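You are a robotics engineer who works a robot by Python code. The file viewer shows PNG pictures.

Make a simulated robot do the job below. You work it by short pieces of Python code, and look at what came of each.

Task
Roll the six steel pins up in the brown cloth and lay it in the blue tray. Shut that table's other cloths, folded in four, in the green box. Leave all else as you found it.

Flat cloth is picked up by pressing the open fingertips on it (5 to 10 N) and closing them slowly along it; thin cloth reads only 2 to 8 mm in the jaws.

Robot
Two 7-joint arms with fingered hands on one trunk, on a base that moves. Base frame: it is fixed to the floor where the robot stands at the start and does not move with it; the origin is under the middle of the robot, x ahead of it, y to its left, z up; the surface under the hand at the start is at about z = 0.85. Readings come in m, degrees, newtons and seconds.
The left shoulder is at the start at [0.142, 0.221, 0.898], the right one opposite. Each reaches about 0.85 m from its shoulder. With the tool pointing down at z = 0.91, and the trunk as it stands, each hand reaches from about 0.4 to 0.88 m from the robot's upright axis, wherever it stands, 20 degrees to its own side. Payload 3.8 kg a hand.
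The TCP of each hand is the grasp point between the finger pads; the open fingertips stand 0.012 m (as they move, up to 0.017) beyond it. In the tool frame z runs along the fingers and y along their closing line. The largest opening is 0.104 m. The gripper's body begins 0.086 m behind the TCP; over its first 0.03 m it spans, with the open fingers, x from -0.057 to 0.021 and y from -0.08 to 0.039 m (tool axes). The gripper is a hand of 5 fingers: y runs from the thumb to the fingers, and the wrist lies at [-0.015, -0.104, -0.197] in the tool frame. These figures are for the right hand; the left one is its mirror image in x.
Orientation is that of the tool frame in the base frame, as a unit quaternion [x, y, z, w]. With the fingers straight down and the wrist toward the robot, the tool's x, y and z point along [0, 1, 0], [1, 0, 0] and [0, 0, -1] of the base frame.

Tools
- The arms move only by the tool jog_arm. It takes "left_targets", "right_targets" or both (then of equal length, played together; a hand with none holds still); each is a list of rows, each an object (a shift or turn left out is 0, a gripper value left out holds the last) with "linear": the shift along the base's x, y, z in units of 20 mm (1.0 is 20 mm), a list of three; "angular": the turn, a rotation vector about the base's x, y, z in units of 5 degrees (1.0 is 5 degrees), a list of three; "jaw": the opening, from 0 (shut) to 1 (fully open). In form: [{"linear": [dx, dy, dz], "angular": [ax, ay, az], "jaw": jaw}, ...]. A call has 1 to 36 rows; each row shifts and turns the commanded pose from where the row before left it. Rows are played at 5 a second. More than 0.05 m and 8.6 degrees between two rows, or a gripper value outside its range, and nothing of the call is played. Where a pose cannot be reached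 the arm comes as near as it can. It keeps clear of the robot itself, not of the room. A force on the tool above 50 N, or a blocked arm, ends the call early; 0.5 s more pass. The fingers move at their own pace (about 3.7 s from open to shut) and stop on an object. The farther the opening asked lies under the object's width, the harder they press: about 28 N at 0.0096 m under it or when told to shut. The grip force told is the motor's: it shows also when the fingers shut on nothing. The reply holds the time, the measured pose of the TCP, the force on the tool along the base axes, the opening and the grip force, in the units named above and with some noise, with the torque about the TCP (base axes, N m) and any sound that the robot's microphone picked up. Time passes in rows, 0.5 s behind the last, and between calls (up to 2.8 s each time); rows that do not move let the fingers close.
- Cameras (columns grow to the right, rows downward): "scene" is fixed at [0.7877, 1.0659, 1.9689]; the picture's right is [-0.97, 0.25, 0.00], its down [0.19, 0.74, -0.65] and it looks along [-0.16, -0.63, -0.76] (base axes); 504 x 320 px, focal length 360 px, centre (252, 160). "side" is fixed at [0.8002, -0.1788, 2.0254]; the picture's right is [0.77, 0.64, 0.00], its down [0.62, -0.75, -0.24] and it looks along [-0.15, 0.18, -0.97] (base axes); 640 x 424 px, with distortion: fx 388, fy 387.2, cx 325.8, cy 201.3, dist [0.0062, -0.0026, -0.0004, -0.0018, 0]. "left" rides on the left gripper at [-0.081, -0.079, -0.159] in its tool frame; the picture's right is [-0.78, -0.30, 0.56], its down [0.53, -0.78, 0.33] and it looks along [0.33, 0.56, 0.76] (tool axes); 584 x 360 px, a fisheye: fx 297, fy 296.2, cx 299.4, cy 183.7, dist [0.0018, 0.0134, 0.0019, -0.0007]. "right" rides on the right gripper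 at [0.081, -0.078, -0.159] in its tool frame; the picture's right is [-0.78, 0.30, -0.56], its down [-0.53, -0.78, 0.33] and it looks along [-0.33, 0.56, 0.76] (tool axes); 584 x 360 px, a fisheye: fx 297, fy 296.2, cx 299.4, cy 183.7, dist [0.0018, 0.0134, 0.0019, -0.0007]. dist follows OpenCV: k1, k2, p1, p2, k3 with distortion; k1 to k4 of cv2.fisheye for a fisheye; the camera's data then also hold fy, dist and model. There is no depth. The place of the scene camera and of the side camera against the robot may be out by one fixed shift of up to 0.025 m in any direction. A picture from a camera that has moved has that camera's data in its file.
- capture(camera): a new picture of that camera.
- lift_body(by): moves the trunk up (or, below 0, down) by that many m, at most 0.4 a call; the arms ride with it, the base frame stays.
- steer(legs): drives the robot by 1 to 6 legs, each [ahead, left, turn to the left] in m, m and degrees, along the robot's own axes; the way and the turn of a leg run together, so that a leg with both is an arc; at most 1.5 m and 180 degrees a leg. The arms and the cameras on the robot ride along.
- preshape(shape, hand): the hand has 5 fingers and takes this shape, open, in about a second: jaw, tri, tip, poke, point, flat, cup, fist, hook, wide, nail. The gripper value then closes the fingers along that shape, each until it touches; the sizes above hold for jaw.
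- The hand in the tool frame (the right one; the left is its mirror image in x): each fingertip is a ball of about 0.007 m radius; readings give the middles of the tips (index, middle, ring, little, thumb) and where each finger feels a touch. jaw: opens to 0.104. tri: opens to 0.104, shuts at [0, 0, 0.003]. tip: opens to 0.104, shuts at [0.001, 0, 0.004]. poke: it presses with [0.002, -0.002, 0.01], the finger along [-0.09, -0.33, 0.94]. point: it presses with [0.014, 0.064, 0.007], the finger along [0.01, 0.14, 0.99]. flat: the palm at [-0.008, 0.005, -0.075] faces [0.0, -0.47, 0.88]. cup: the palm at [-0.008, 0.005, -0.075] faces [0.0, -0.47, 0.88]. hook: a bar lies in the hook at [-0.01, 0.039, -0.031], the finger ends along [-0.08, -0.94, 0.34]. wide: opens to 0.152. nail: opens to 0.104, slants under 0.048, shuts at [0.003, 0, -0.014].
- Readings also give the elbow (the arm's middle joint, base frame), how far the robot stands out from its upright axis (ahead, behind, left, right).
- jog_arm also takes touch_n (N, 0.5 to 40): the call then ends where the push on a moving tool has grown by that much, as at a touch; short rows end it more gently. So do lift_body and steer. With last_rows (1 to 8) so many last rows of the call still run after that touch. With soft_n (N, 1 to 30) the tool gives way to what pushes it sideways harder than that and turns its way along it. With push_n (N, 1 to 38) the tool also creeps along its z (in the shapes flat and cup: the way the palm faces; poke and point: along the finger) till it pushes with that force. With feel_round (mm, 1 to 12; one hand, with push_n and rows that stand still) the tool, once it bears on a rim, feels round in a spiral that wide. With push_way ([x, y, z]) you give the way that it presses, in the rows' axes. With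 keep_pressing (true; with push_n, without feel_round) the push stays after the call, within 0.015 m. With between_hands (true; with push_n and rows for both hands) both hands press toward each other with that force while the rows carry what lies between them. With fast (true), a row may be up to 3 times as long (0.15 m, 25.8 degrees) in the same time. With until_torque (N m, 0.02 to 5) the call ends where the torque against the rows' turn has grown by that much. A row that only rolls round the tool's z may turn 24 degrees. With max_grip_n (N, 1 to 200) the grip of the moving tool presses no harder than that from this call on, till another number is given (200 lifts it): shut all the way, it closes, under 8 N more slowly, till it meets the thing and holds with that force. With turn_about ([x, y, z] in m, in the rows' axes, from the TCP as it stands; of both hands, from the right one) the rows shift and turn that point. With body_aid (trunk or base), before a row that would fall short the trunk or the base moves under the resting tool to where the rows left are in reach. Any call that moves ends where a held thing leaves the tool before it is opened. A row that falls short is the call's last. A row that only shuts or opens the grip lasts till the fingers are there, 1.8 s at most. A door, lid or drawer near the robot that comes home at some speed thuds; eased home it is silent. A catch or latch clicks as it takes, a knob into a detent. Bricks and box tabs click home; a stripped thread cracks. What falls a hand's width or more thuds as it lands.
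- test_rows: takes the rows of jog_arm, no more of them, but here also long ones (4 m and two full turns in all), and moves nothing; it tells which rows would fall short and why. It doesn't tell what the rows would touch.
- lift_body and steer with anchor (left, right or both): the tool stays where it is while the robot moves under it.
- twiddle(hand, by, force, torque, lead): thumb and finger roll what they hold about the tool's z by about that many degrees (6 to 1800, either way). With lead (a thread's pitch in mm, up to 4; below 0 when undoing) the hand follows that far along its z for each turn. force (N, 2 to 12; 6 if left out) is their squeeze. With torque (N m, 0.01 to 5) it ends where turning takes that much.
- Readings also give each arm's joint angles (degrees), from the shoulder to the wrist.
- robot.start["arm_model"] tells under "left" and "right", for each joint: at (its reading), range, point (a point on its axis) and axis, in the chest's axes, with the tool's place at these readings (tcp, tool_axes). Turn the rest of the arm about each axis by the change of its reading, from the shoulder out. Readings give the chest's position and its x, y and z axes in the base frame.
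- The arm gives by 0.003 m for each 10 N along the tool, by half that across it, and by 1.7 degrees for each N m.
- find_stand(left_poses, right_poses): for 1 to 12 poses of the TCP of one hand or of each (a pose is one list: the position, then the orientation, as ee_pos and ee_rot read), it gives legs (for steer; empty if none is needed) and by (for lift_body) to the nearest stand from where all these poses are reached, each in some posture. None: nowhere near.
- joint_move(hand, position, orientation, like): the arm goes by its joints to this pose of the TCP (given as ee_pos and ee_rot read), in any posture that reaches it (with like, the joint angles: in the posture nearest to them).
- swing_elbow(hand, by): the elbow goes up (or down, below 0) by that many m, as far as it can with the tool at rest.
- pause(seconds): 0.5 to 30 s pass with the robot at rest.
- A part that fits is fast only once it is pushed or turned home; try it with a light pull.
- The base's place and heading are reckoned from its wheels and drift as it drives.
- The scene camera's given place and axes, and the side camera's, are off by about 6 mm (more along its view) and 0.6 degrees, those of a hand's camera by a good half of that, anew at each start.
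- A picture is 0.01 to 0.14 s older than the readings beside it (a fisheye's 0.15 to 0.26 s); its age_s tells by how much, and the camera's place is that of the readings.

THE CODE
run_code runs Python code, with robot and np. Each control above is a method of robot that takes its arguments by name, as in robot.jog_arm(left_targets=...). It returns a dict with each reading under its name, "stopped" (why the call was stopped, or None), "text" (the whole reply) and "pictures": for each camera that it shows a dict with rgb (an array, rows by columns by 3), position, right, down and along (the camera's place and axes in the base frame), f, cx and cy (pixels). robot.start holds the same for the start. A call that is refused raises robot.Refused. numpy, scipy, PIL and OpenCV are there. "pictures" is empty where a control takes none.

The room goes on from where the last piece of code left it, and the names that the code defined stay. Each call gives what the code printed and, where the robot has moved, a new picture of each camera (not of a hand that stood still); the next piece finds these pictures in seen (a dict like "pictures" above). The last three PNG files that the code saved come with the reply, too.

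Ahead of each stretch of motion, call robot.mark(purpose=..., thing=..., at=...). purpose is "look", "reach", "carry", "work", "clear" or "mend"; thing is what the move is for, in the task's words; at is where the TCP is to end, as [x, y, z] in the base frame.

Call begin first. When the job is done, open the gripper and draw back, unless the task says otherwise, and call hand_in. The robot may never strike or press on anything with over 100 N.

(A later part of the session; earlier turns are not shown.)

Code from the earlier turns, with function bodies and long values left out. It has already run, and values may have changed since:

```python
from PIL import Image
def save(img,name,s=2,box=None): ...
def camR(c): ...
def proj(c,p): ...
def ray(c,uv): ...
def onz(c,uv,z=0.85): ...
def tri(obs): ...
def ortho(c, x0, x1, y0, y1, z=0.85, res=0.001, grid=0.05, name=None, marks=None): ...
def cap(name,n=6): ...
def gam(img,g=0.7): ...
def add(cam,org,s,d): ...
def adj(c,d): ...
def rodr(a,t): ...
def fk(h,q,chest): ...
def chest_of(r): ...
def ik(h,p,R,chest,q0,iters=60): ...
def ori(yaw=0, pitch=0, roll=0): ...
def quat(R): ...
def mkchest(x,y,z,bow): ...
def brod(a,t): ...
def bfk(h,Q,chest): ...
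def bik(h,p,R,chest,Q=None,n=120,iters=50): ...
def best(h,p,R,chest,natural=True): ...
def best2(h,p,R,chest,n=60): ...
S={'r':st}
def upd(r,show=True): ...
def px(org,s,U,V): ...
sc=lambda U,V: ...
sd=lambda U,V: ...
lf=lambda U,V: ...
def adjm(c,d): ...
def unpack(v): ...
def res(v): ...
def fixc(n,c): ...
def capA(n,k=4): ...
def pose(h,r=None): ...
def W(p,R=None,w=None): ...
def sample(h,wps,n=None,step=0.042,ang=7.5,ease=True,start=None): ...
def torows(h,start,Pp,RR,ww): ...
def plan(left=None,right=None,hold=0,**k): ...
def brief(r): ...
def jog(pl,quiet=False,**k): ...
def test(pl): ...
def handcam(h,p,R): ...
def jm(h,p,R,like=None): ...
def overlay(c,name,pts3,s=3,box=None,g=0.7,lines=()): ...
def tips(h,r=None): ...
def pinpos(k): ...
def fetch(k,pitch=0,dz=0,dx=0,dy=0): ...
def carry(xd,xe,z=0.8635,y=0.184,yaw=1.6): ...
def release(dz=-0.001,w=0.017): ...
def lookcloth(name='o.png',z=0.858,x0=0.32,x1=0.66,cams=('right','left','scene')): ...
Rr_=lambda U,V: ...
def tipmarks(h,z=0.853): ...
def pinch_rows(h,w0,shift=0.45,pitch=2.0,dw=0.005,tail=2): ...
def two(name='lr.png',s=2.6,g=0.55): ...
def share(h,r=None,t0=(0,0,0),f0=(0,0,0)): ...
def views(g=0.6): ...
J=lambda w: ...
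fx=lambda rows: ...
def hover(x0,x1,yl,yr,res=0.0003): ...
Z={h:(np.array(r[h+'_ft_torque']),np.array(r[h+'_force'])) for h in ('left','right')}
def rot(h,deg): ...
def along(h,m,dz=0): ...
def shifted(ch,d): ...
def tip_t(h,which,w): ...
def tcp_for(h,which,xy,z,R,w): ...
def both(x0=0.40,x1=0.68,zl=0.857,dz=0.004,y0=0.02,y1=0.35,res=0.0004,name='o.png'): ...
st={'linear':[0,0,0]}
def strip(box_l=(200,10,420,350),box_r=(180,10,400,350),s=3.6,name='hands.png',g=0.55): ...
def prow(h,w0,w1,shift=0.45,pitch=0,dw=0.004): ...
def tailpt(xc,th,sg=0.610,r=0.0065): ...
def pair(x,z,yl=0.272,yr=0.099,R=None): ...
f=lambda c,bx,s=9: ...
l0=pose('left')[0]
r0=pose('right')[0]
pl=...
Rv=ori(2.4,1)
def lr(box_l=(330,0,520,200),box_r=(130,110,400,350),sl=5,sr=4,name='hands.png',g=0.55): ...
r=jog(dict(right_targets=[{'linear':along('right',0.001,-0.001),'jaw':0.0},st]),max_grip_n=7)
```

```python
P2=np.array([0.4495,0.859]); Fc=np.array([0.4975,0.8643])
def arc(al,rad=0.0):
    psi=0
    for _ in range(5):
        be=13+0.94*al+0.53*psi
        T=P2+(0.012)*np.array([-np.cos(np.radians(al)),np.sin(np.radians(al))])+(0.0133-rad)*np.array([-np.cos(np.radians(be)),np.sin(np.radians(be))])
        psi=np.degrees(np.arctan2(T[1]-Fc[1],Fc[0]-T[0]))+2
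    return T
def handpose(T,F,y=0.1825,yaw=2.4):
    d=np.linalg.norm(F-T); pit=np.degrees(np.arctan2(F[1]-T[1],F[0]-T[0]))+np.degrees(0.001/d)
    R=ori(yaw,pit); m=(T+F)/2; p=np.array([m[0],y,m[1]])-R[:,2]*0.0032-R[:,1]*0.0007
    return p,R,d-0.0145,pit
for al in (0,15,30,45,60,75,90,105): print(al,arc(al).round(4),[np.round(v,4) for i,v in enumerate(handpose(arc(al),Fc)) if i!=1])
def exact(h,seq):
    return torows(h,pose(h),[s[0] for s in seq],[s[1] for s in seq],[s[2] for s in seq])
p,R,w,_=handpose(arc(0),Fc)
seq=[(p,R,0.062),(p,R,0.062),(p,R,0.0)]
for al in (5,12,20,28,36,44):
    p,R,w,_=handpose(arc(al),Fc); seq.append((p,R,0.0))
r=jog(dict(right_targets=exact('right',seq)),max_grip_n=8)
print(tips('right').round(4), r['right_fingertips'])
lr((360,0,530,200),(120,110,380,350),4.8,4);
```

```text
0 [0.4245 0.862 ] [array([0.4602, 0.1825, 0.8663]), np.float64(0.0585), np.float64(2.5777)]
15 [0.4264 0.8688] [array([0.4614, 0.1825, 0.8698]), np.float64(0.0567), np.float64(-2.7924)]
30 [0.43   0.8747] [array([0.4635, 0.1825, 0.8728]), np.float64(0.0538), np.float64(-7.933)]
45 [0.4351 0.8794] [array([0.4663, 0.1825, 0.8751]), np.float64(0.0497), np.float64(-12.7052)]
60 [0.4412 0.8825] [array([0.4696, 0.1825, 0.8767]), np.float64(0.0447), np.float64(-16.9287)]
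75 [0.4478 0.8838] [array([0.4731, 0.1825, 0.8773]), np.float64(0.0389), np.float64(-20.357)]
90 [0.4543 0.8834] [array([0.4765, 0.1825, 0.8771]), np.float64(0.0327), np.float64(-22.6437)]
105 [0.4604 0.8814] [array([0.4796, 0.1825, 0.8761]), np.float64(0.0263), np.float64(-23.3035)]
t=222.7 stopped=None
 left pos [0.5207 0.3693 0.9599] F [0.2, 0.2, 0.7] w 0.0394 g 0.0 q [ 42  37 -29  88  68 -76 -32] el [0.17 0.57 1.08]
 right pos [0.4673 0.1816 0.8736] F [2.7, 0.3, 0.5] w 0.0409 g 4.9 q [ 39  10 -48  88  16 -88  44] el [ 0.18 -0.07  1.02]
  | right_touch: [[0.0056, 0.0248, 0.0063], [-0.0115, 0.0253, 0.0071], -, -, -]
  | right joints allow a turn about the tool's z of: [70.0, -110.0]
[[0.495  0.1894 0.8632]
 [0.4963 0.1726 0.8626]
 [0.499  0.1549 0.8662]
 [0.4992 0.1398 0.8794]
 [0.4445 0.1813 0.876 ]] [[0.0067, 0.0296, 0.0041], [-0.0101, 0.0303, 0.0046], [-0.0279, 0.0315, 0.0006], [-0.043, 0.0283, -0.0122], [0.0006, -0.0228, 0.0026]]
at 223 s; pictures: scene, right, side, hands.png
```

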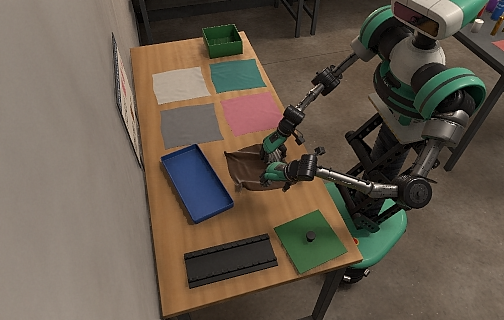

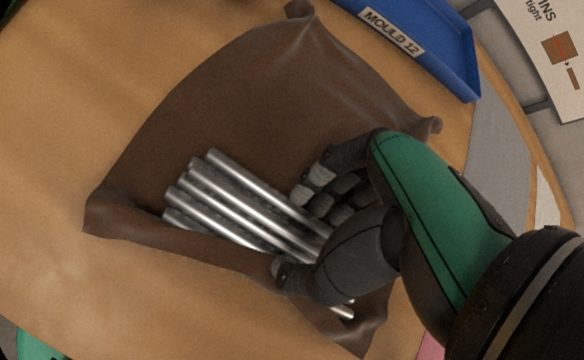

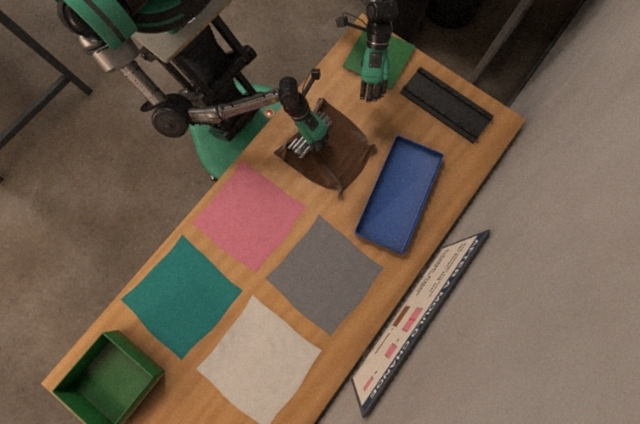

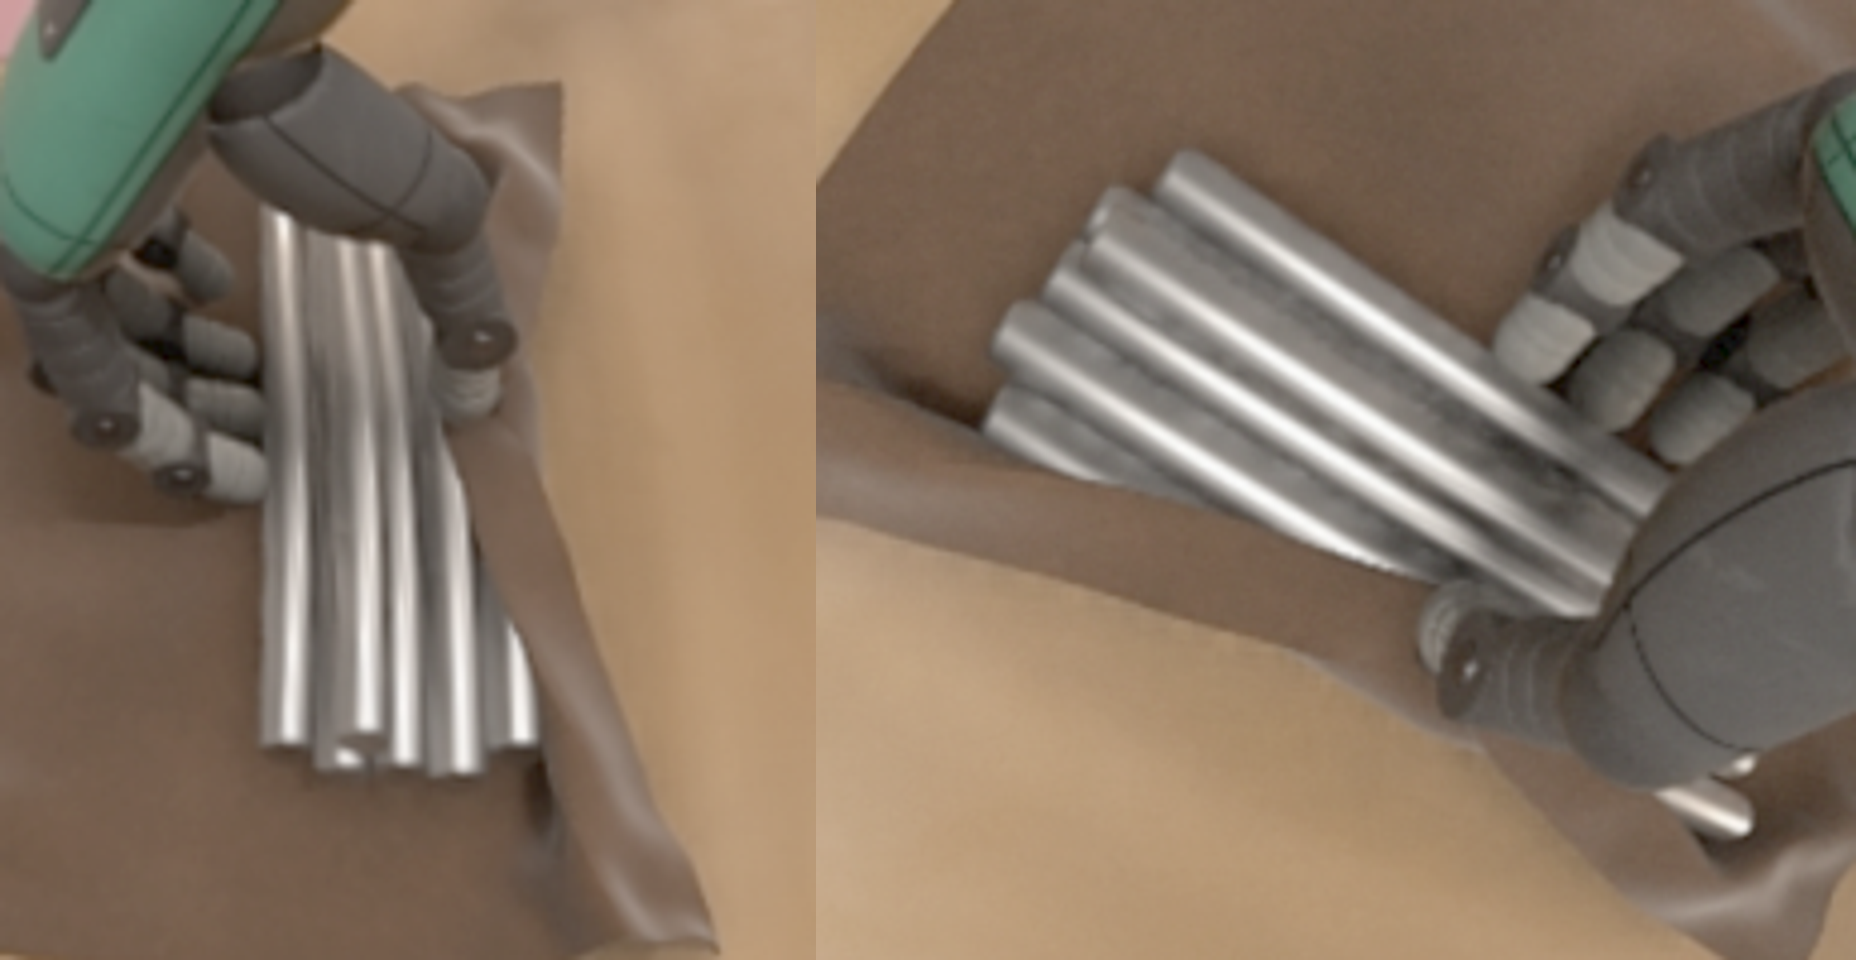

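```python
views(); cl,cr=both(zl=0.856,x0=0.38,x1=0.54); print(cr['position'], S['r']['right_ft_torque'])
save(gam(cr['rgb'],0.55),'r.png',7,(240,230,400,360))
```

```text
[0.4213 0.2591 1.0466] [-0.04, 0.01, -0.01]
at 226 s; pictures: hands.png, o.png, r.png
```

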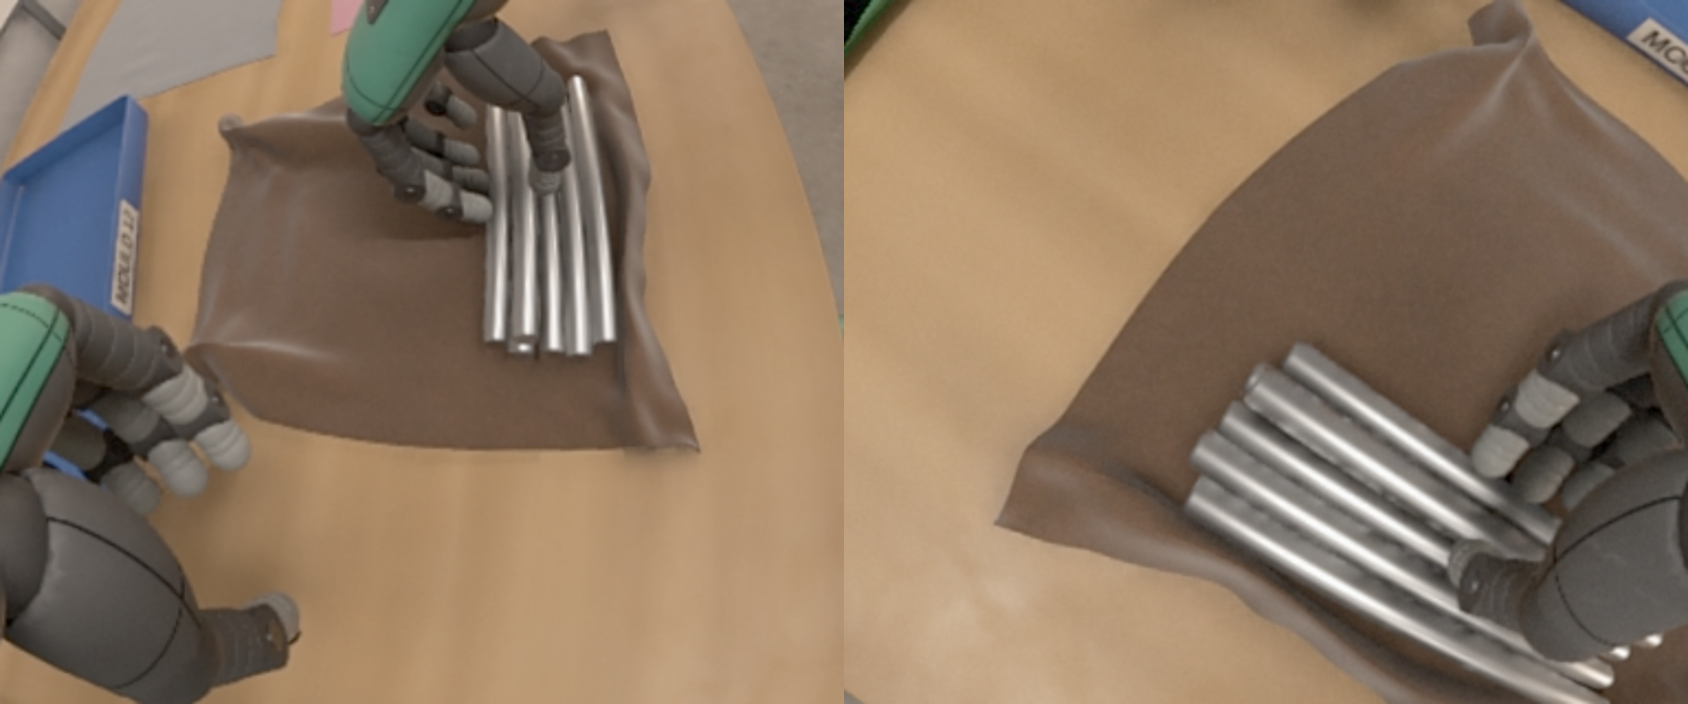

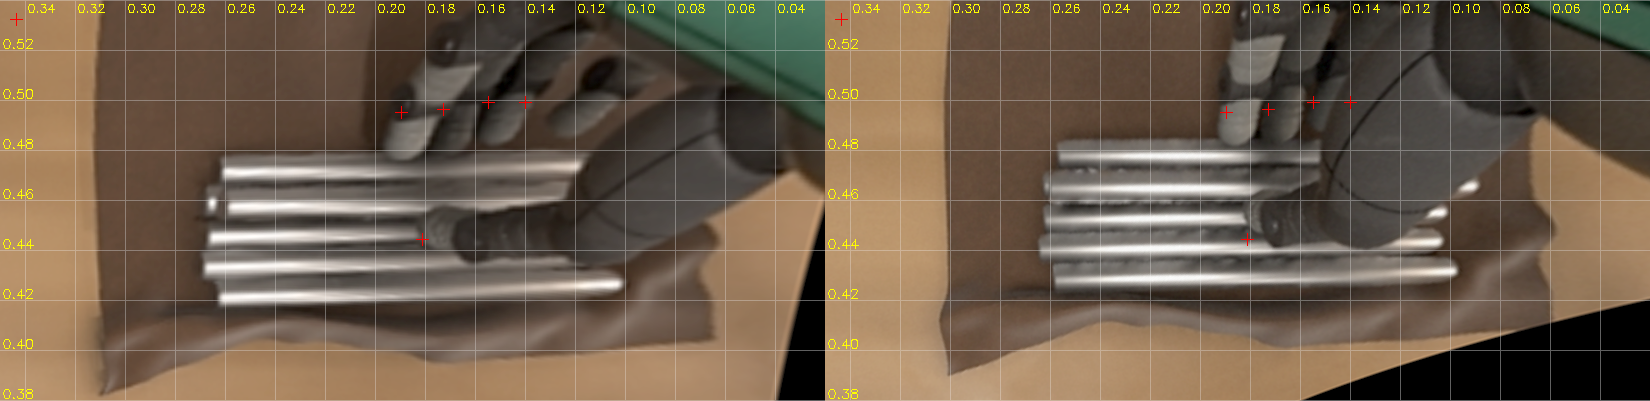

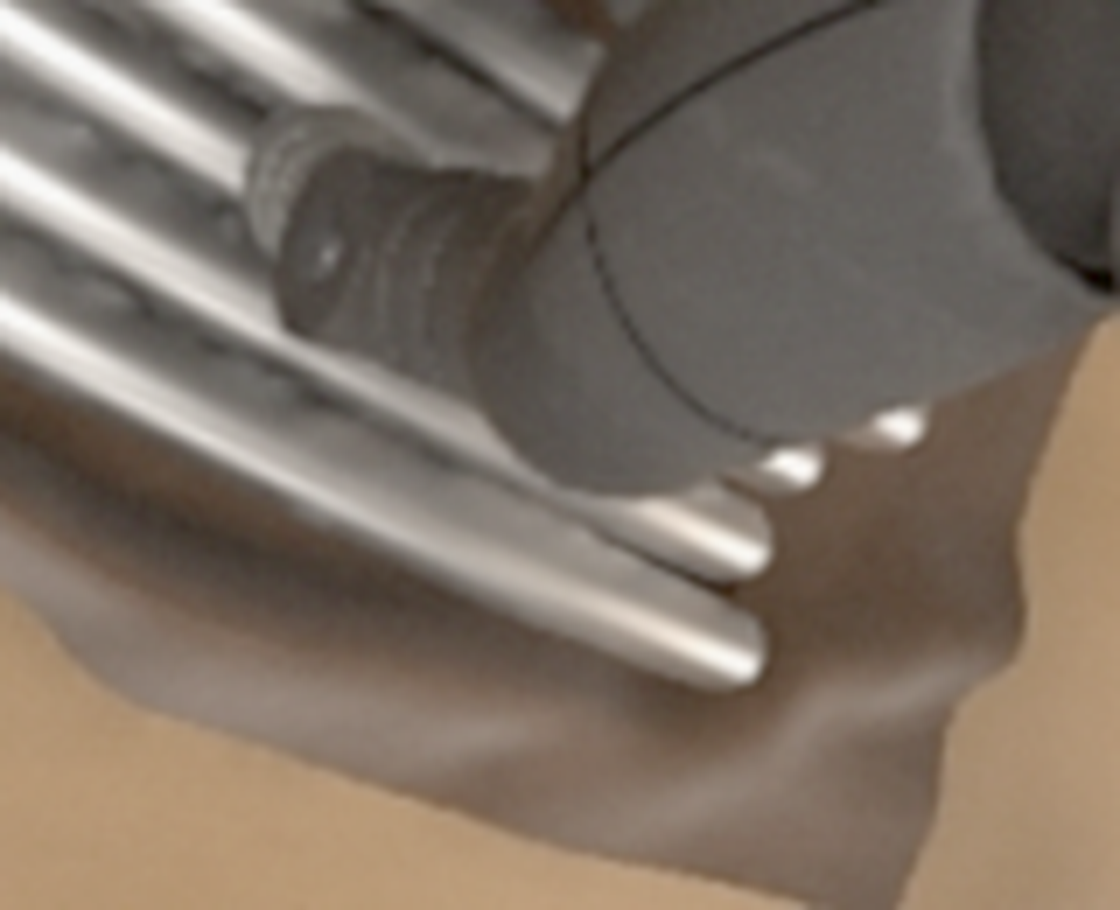

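```python
r0,R_=pose('right')
robot.mark(purpose='mend',thing='brown cloth',at=[0.398,0.183,0.89])
r=jog(dict(right_targets=[{'linear':[0,0,0.002/0.02],'jaw':J(0.045)}]),max_grip_n=13)
r0,R_=pose('right')
RC=ori(-84.6)
pl=plan(right=[W(r0+[-0.004,0,0.025],ori(2.4,-9),0.045),W([0.42,0.183,0.908],ori(2,3),0.018),W([0.398,0.183,0.893],ori(2,5),0.018)],
        left=[W([0.53,0.31,0.94],ori(-68),0.07),W([0.515,0.21,0.905],ori(-82)),W([0.505,0.185,0.880],RC)],step=0.03)
test(pl)
r=jog(pl)
views(); both(zl=0.853,x0=0.36,x1=0.56);
```

```text
t=226.9 stopped=None
 left pos [0.5205 0.3693 0.96  ] F [0.5, 0.3, 0.7] w 0.0394 g 0.0 q [ 42  37 -29  88  68 -76 -32] el [0.17 0.57 1.08]
 right pos [0.467  0.1821 0.8755] F [0.3, 0.2, 1.0] w 0.0282 g 0.1 q [ 39  10 -48  88  16 -88  44] el [ 0.18 -0.07  1.02]
  | right_touch: [[0.0062, 0.0177, 0.0079], [-0.0105, 0.0185, 0.0092], -, -, [0.0001, -0.0099, 0.0039]]
  | right joints allow a turn about the tool's z of: [70.0, -110.0]
every row is in reach
left fingertips at the last pose, as now bent (base frame): [[0.502, 0.158, 0.876], [0.519, 0.159, 0.876], [0.535, 0.16, 0.88], [0.551, 0.159, 0.892], [0.503, 0.213, 0.877]]
right fingertips at the last pose, as now bent (base frame): [[0.42, 0.19, 0.891], [0.421, 0.173, 0.891], [0.423, 0.157, 0.895], [0.418, 0.141, 0.907], [0.38, 0.183, 0.89]]
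t=229.3 stopped=None
 left pos [0.5049 0.1849 0.8803] F [0.2, -0.3, 0.3] w 0.0685 g 0.1 q [ 50  13 -44  66  68 -74 -55] el [0.22 0.45 1.07]
 right pos [0.3979 0.1826 0.8935] F [0.3, 0.4, 0.0] w 0.0173 g 0.1 q [ 28  20 -56 115  -3 -87  57] el [ 0.13 -0.12  1.  ]
  | left joints allow a turn about the tool's z of: [40.0, -110.0]
  | right joints allow a turn about the tool's z of: [60.0, -180.0]
at 229 s; pictures: scene, right, left, side, fix.png, hands.png, o.png
```

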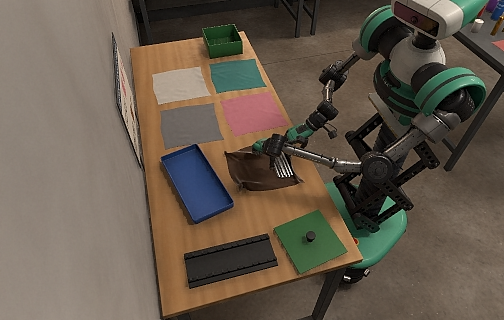

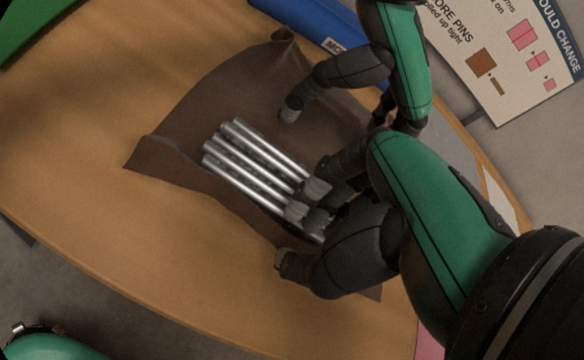

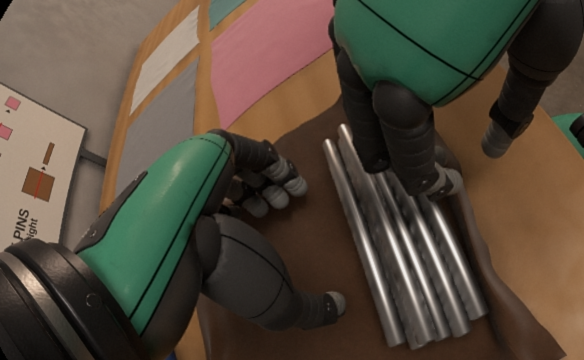

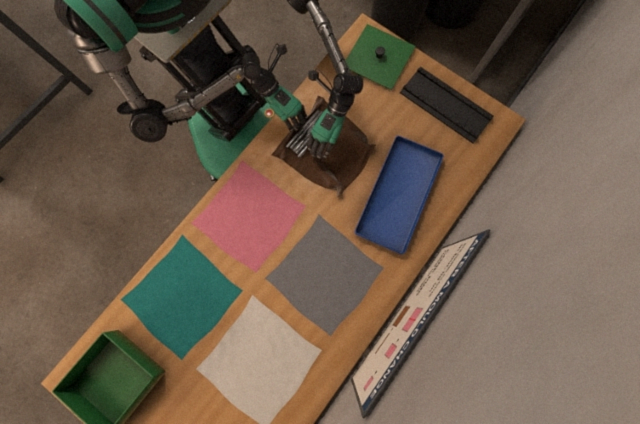

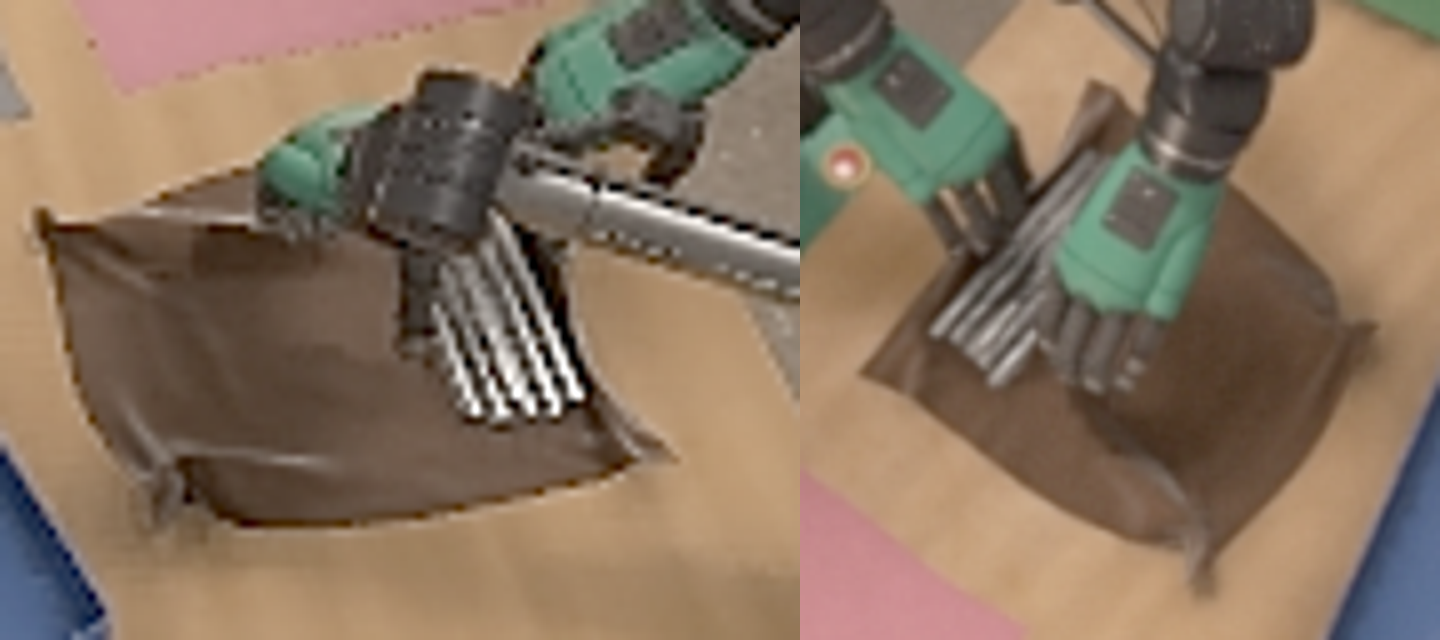

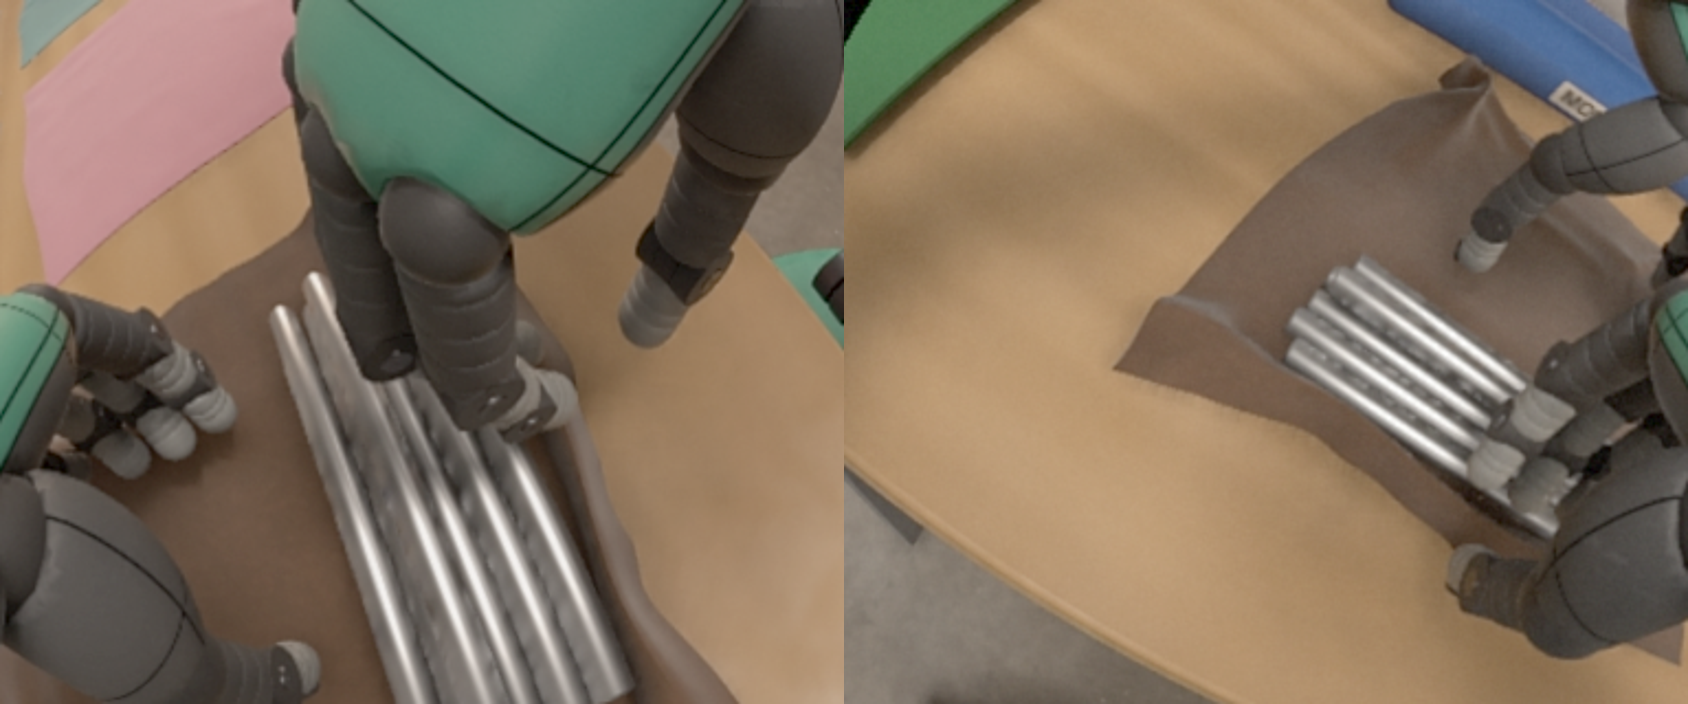

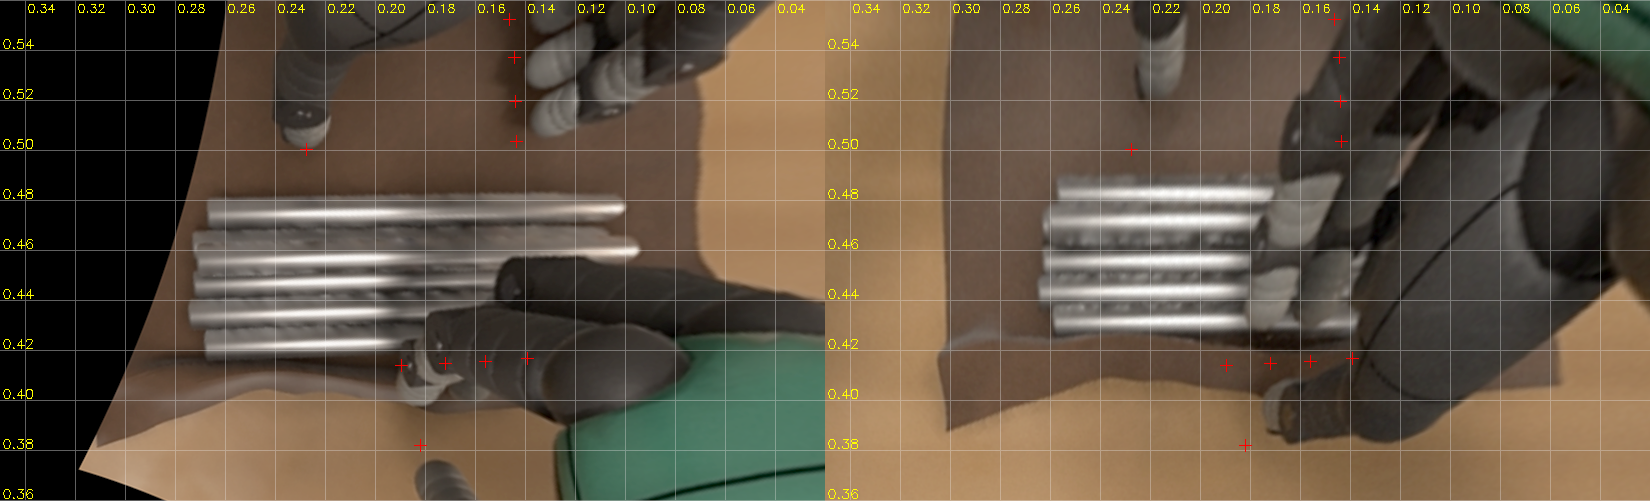

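```python
for h in ('left','right'): Z[h]=(np.array(S['r'][h+'_ft_torque']),np.array(S['r'][h+'_force']))
Rf=ori(1.5,1)
pl=plan(left=[W([0.514,0.185,0.870],RC),W([0.515,0.185,0.8615],RC)],right=[W([0.400,0.183,0.879],Rf),W([0.3955,0.183,0.867],Rf)],n=4)
r=jog(pl)
r=jog(dict(left_targets=[st]*2,right_targets=[st]*2),push_n=4)
share('right',t0=Z['right'][0],f0=Z['right'][1]); print(tips('right').round(4)); print(tips('left').round(4))
lr((380,100,584,360),(200,170,380,330),3.6,5.5);
```

```text
t=230.6 stopped=None
 left pos [0.5148 0.1853 0.8612] F [0.4, 0.1, 0.8] w 0.0685 g 0.0 q [ 50  11 -43  59  68 -72 -60] el [0.22 0.44 1.07]
 right pos [0.3959 0.1832 0.8666] F [0.3, 0.4, 1.2] w 0.0173 g 0.1 q [ 27  19 -56 110  -1 -86  57] el [ 0.12 -0.11  0.99]
  | right_touch: [-, [-0.011, 0.0319, 0.0018], -, -, -]
  | left joints allow a turn about the tool's z of: [30.0, -110.0]
  | right joints allow a turn about the tool's z of: [60.0, -180.0]
t=231.3 stopped=None
 left pos [0.515  0.1853 0.8594] F [0.0, -0.2, 2.0] w 0.0685 g 0.1 q [ 50  11 -43  59  68 -72 -60] el [0.22 0.44 1.07]
 right pos [0.396  0.1833 0.8665] F [0.0, 0.1, 2.5] w 0.0173 g 0.0 q [ 27  19 -56 110  -1 -86  57] el [ 0.12 -0.11  0.99]
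  | left_mean force: [0.27, -0.11, 1.0]
  | right_mean force: [0.12, 0.19, 2.14]
  | right_touch: [-, [-0.0109, 0.0317, 0.002], -, -, -]
  | left joints allow a turn about the tool's z of: [30.0, -110.0]
  | right joints allow a turn about the tool's z of: [60.0, -180.0]
right F [-0.2 -0.2  2.1] centre of push x 0.0010 y 0.0131 thumb share 0.10 tips z [ 0.0037  0.0042 -0.0003  0.0027] y [ 0.0162  0.0163 -0.0163]
[[0.4121 0.1903 0.8631]
 [0.4127 0.1727 0.8626]
 [0.4135 0.1566 0.8671]
 [0.4155 0.1398 0.8784]
 [0.3798 0.1828 0.8635]]
[[0.5136 0.1439 0.8564]
 [0.5296 0.1445 0.8558]
 [0.5472 0.1448 0.8602]
 [0.5624 0.1467 0.8713]
 [0.5106 0.2282 0.8562]]
at 231 s; pictures: scene, right, left, side, hands.png
```

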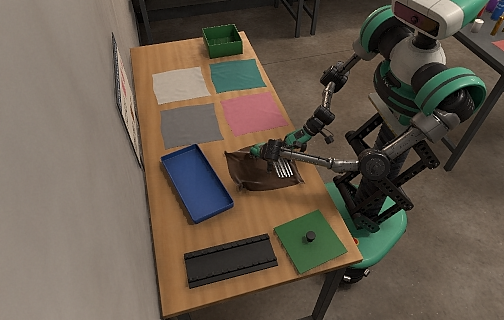

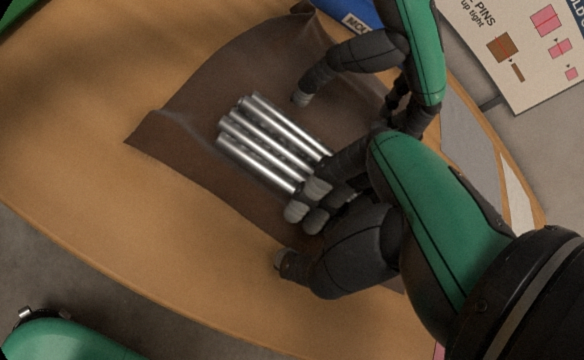

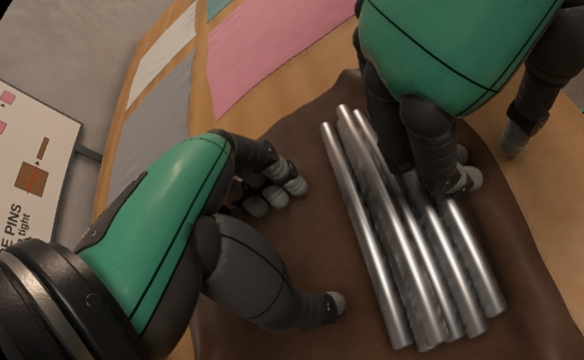

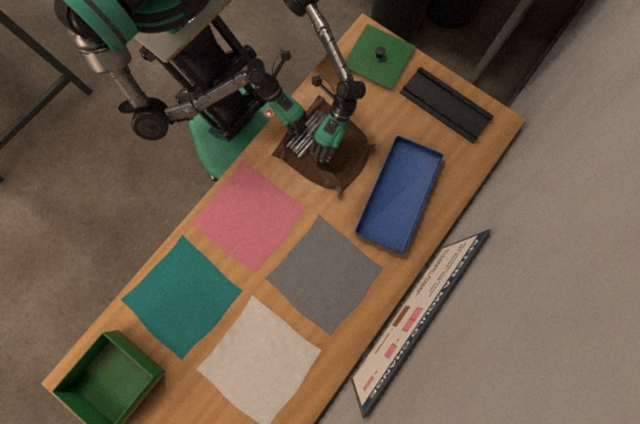

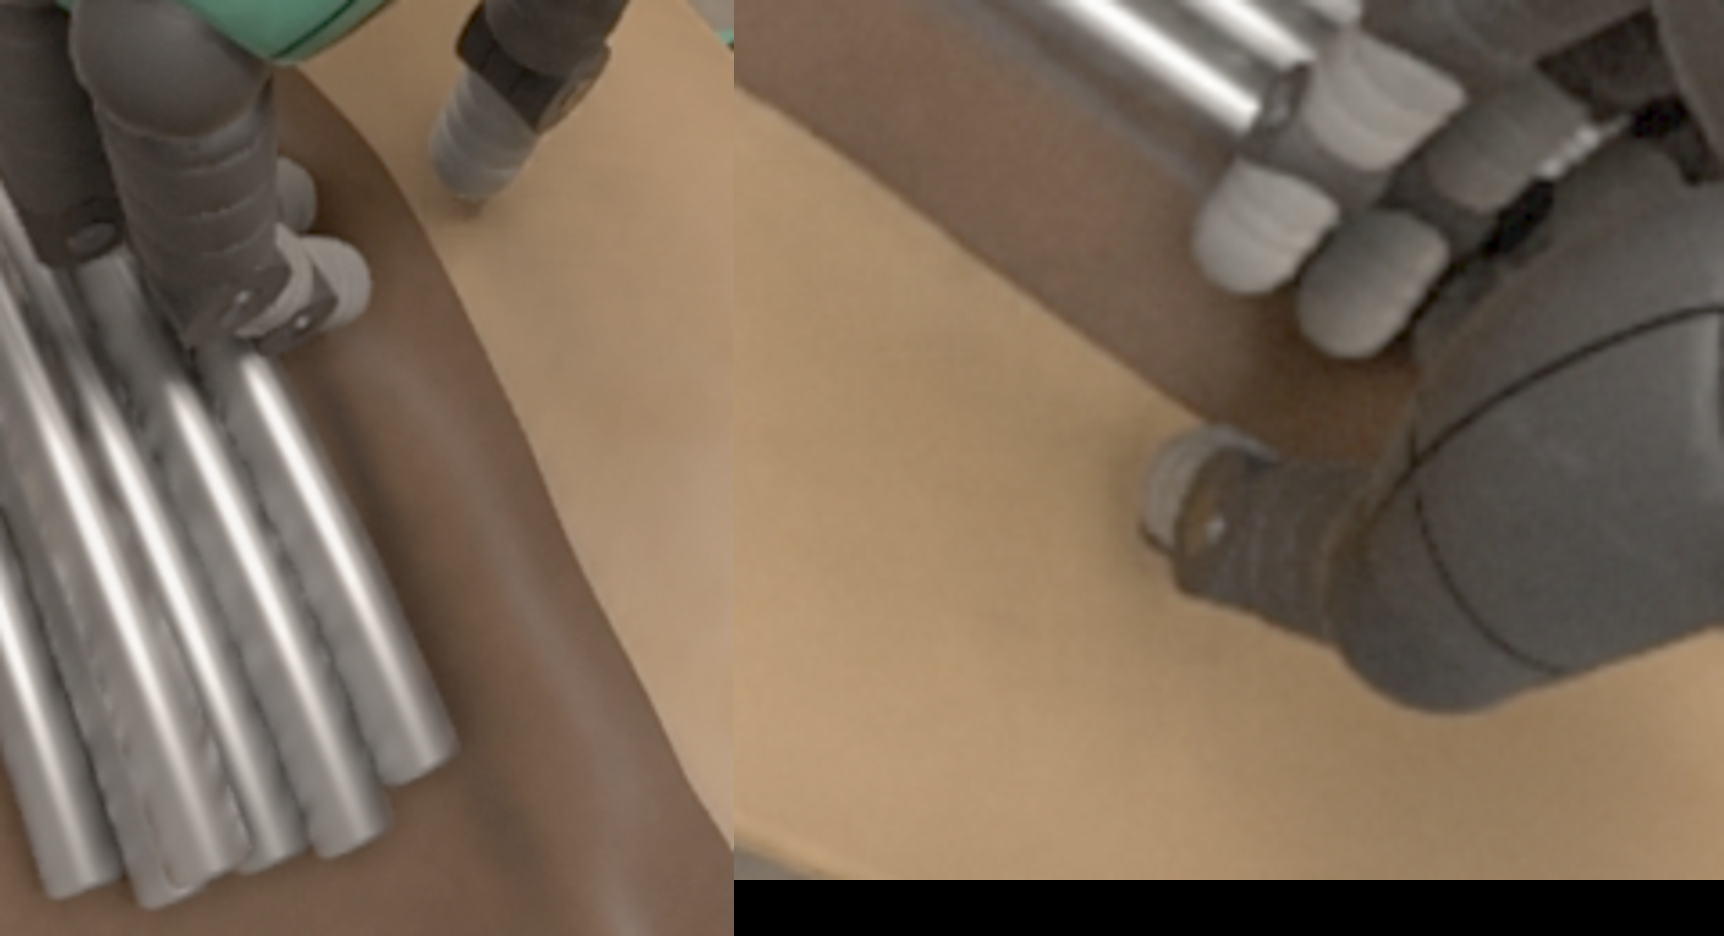

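```python
rows=[{'linear':[0,0,-0.0008/0.02],'angular':rot('right',3.5)},st]+prow('right',0.017,0.001,shift=0.42,dw=0.004)
r=jog(dict(right_targets=rows),push_n=7,max_grip_n=13)
share('right',t0=Z['right'][0],f0=Z['right'][1]); print(tips('right').round(4))
lr((380,100,584,360),(200,170,380,330),3.6,5.5);
```

```text
t=233.0 stopped=None
 left pos [0.5148 0.1852 0.8598] F [0.0, -0.6, 3.0] w 0.0738 g 1.5 q [ 50  11 -43  59  68 -72 -60] el [0.22 0.44 1.07]
 right pos [0.402  0.1832 0.8637] F [-0.7, 0.2, 3.7] w 0.0081 g 12.8 q [ 26  20 -57 110  -5 -83  58] el [ 0.12 -0.11  0.99]
  | right_touch: [-, [-0.0111, 0.0248, 0.0007], -, -, -]
  | right joints allow a turn about the tool's z of: [60.0, -180.0]
right F [-1.  -0.2  3.7] centre of push x -0.0083 y 0.0283 thumb share -2.31 tips z [ 0.0025  0.0017 -0.0001 -0.0011] y [ 0.0088  0.0068 -0.0011]
[[0.4108 0.1896 0.8619]
 [0.4092 0.1727 0.8626]
 [0.4116 0.1561 0.8646]
 [0.411  0.1403 0.8757]
 [0.4008 0.1842 0.8647]]
at 233 s; pictures: scene, right, left, side, hands.png
```

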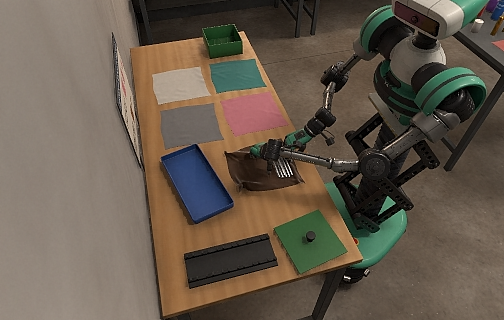

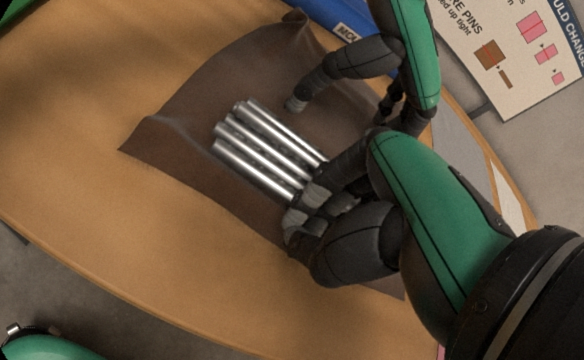

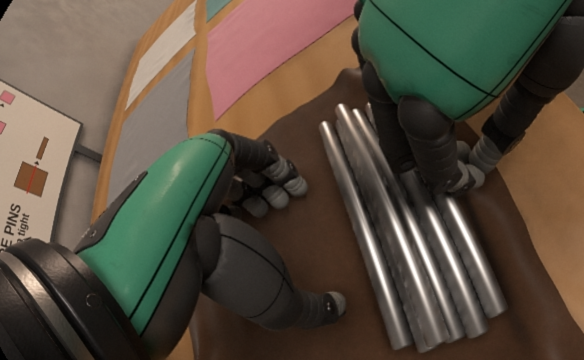

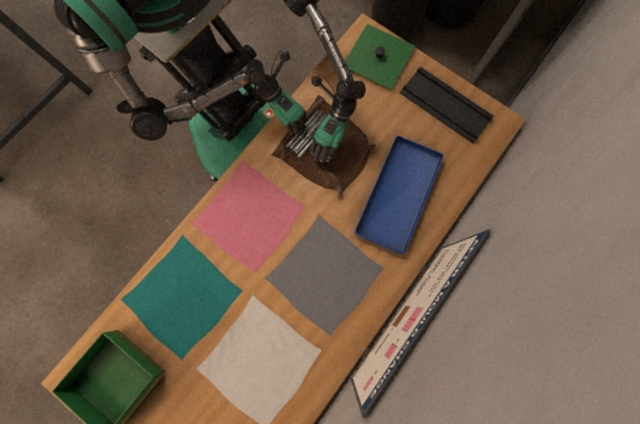

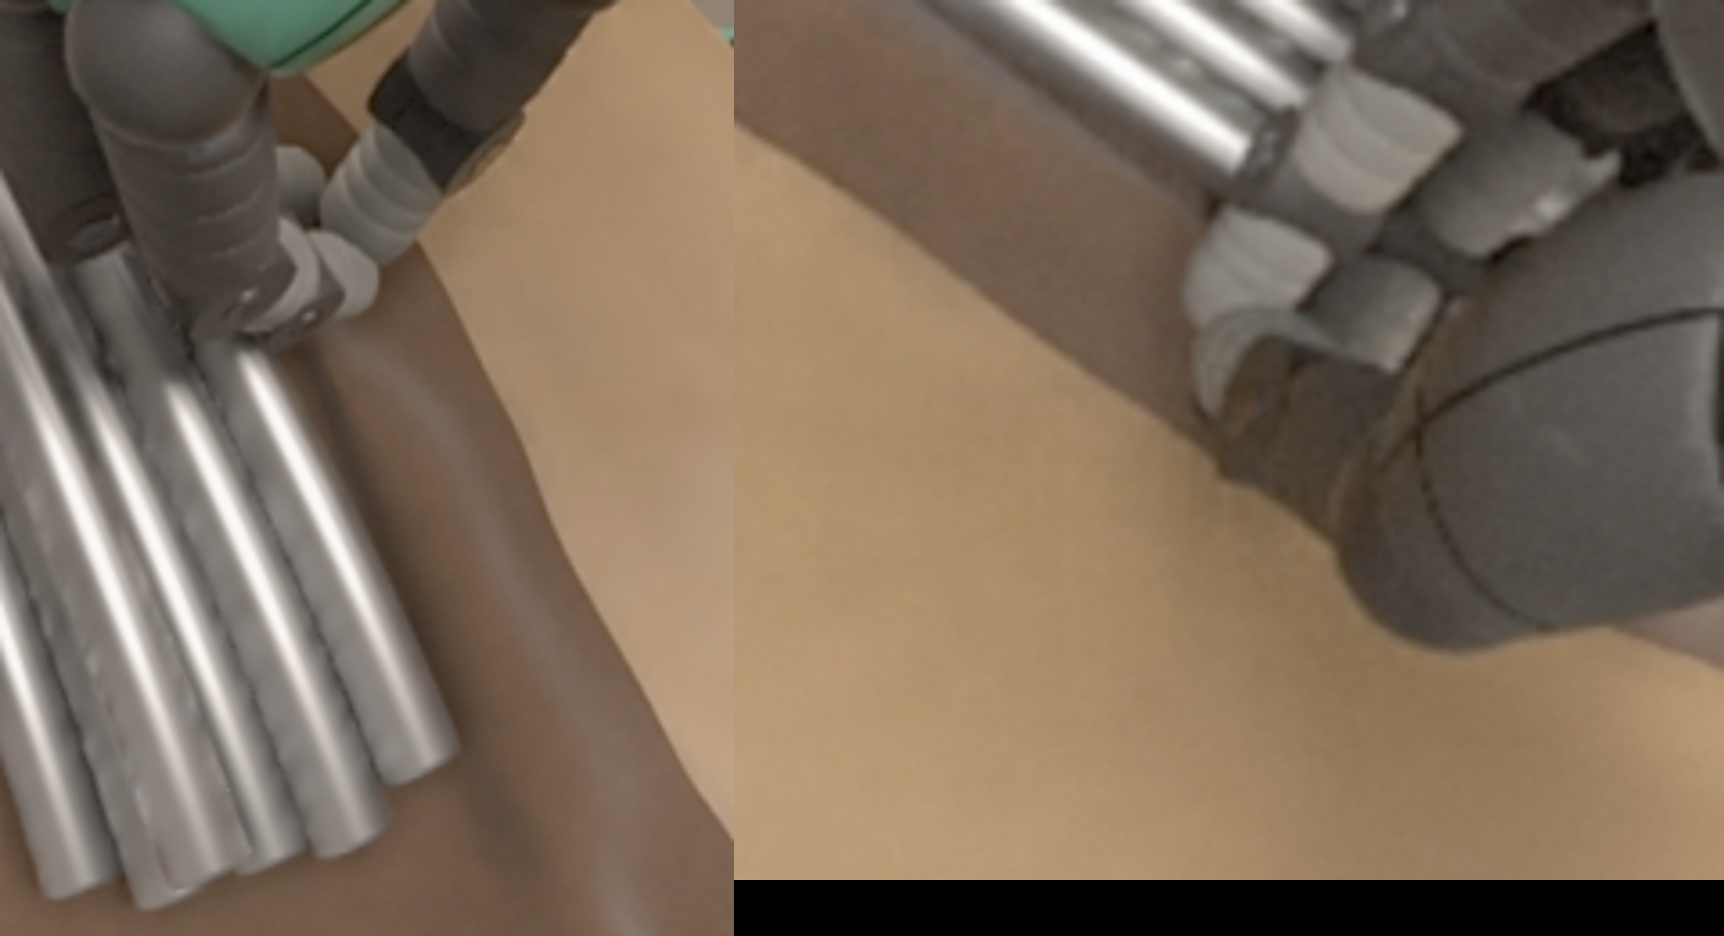

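```python
l0,_=pose('left'); r0,_=pose('right')
robot.mark(purpose='mend',thing='brown cloth',at=[0.40,0.095,0.90])
pl=plan(left=[W(l0+[0,0.005,0.035],RC,0.08),W([0.46,0.27,0.915],ori(-88)),W([0.40,0.29,0.91],ori(-90))],
        right=[W(r0+[-0.003,0,0.03],ori(5,2),0.08),W([0.40,0.11,0.91],ori(50)),W([0.41,0.075,0.912],ori(90))])
test(pl); r=jog(pl)
for h in ('left','right'):
    r=robot.preshape(shape='tri',hand=h); S['r']=r; print(r[h+'_fingertips'],r[h+'_width'])
brief(r)
views(); both(zl=0.851,x0=0.35,x1=0.55);
```

```text
every row is in reach
left fingertips at the last pose, as now bent (base frame): [[0.394, 0.248, 0.904], [0.411, 0.248, 0.904], [0.428, 0.247, 0.908], [0.443, 0.247, 0.92], [0.401, 0.333, 0.904]]
right fingertips at the last pose, as now bent (base frame): [[0.405, 0.083, 0.908], [0.422, 0.082, 0.909], [0.438, 0.082, 0.911], [0.454, 0.084, 0.923], [0.41, 0.074, 0.912]]
t=236.3 stopped=None
 left pos [0.4002 0.2896 0.9089] F [0.2, 0.4, 0.7] w 0.0778 g 0.2 q [ 32  36 -34 101  76 -82 -53] el [0.14 0.56 1.05]
 right pos [0.411  0.0746 0.9105] F [0.5, 0.4, -0.3] w 0.0808 g 0.0 q [ 42  42 -47  98  84 -74 -53] el [ 0.16 -0.22  1.08]
  | left joints allow a turn about the tool's z of: [140.0, -160.0]
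  | right joints allow a turn about the tool's z of: [130.0, -140.0]
[[-0.0086, 0.0592, 0.0033], [0.009, 0.0594, 0.0036], [0.0248, -0.0063, -0.0523], [0.0369, -0.0085, -0.056], [0.0002, -0.0592, 0.0023]] 0.0972
[[0.0091, 0.0573, 0.003], [-0.0104, 0.0589, 0.004], [-0.0244, -0.005, -0.052], [-0.037, -0.0089, -0.056], [0.0006, -0.0593, 0.001]] 0.0985
t=238.1 stopped=None
 left pos [0.4006 0.2896 0.9089] F [0.1, -0.1, 0.8] w 0.1017 g 0.0 q [ 32  36 -34 101  76 -82 -53] el [0.14 0.56 1.05]
 right pos [0.4109 0.0748 0.9105] F [0.4, 0.2, -0.4] w 0.0985 g 0.1 q [ 42  42 -47  98  84 -74 -52] el [ 0.16 -0.22  1.08]
at 238 s; pictures: scene, right, left, side, fix.png, hands.png, o.png
```

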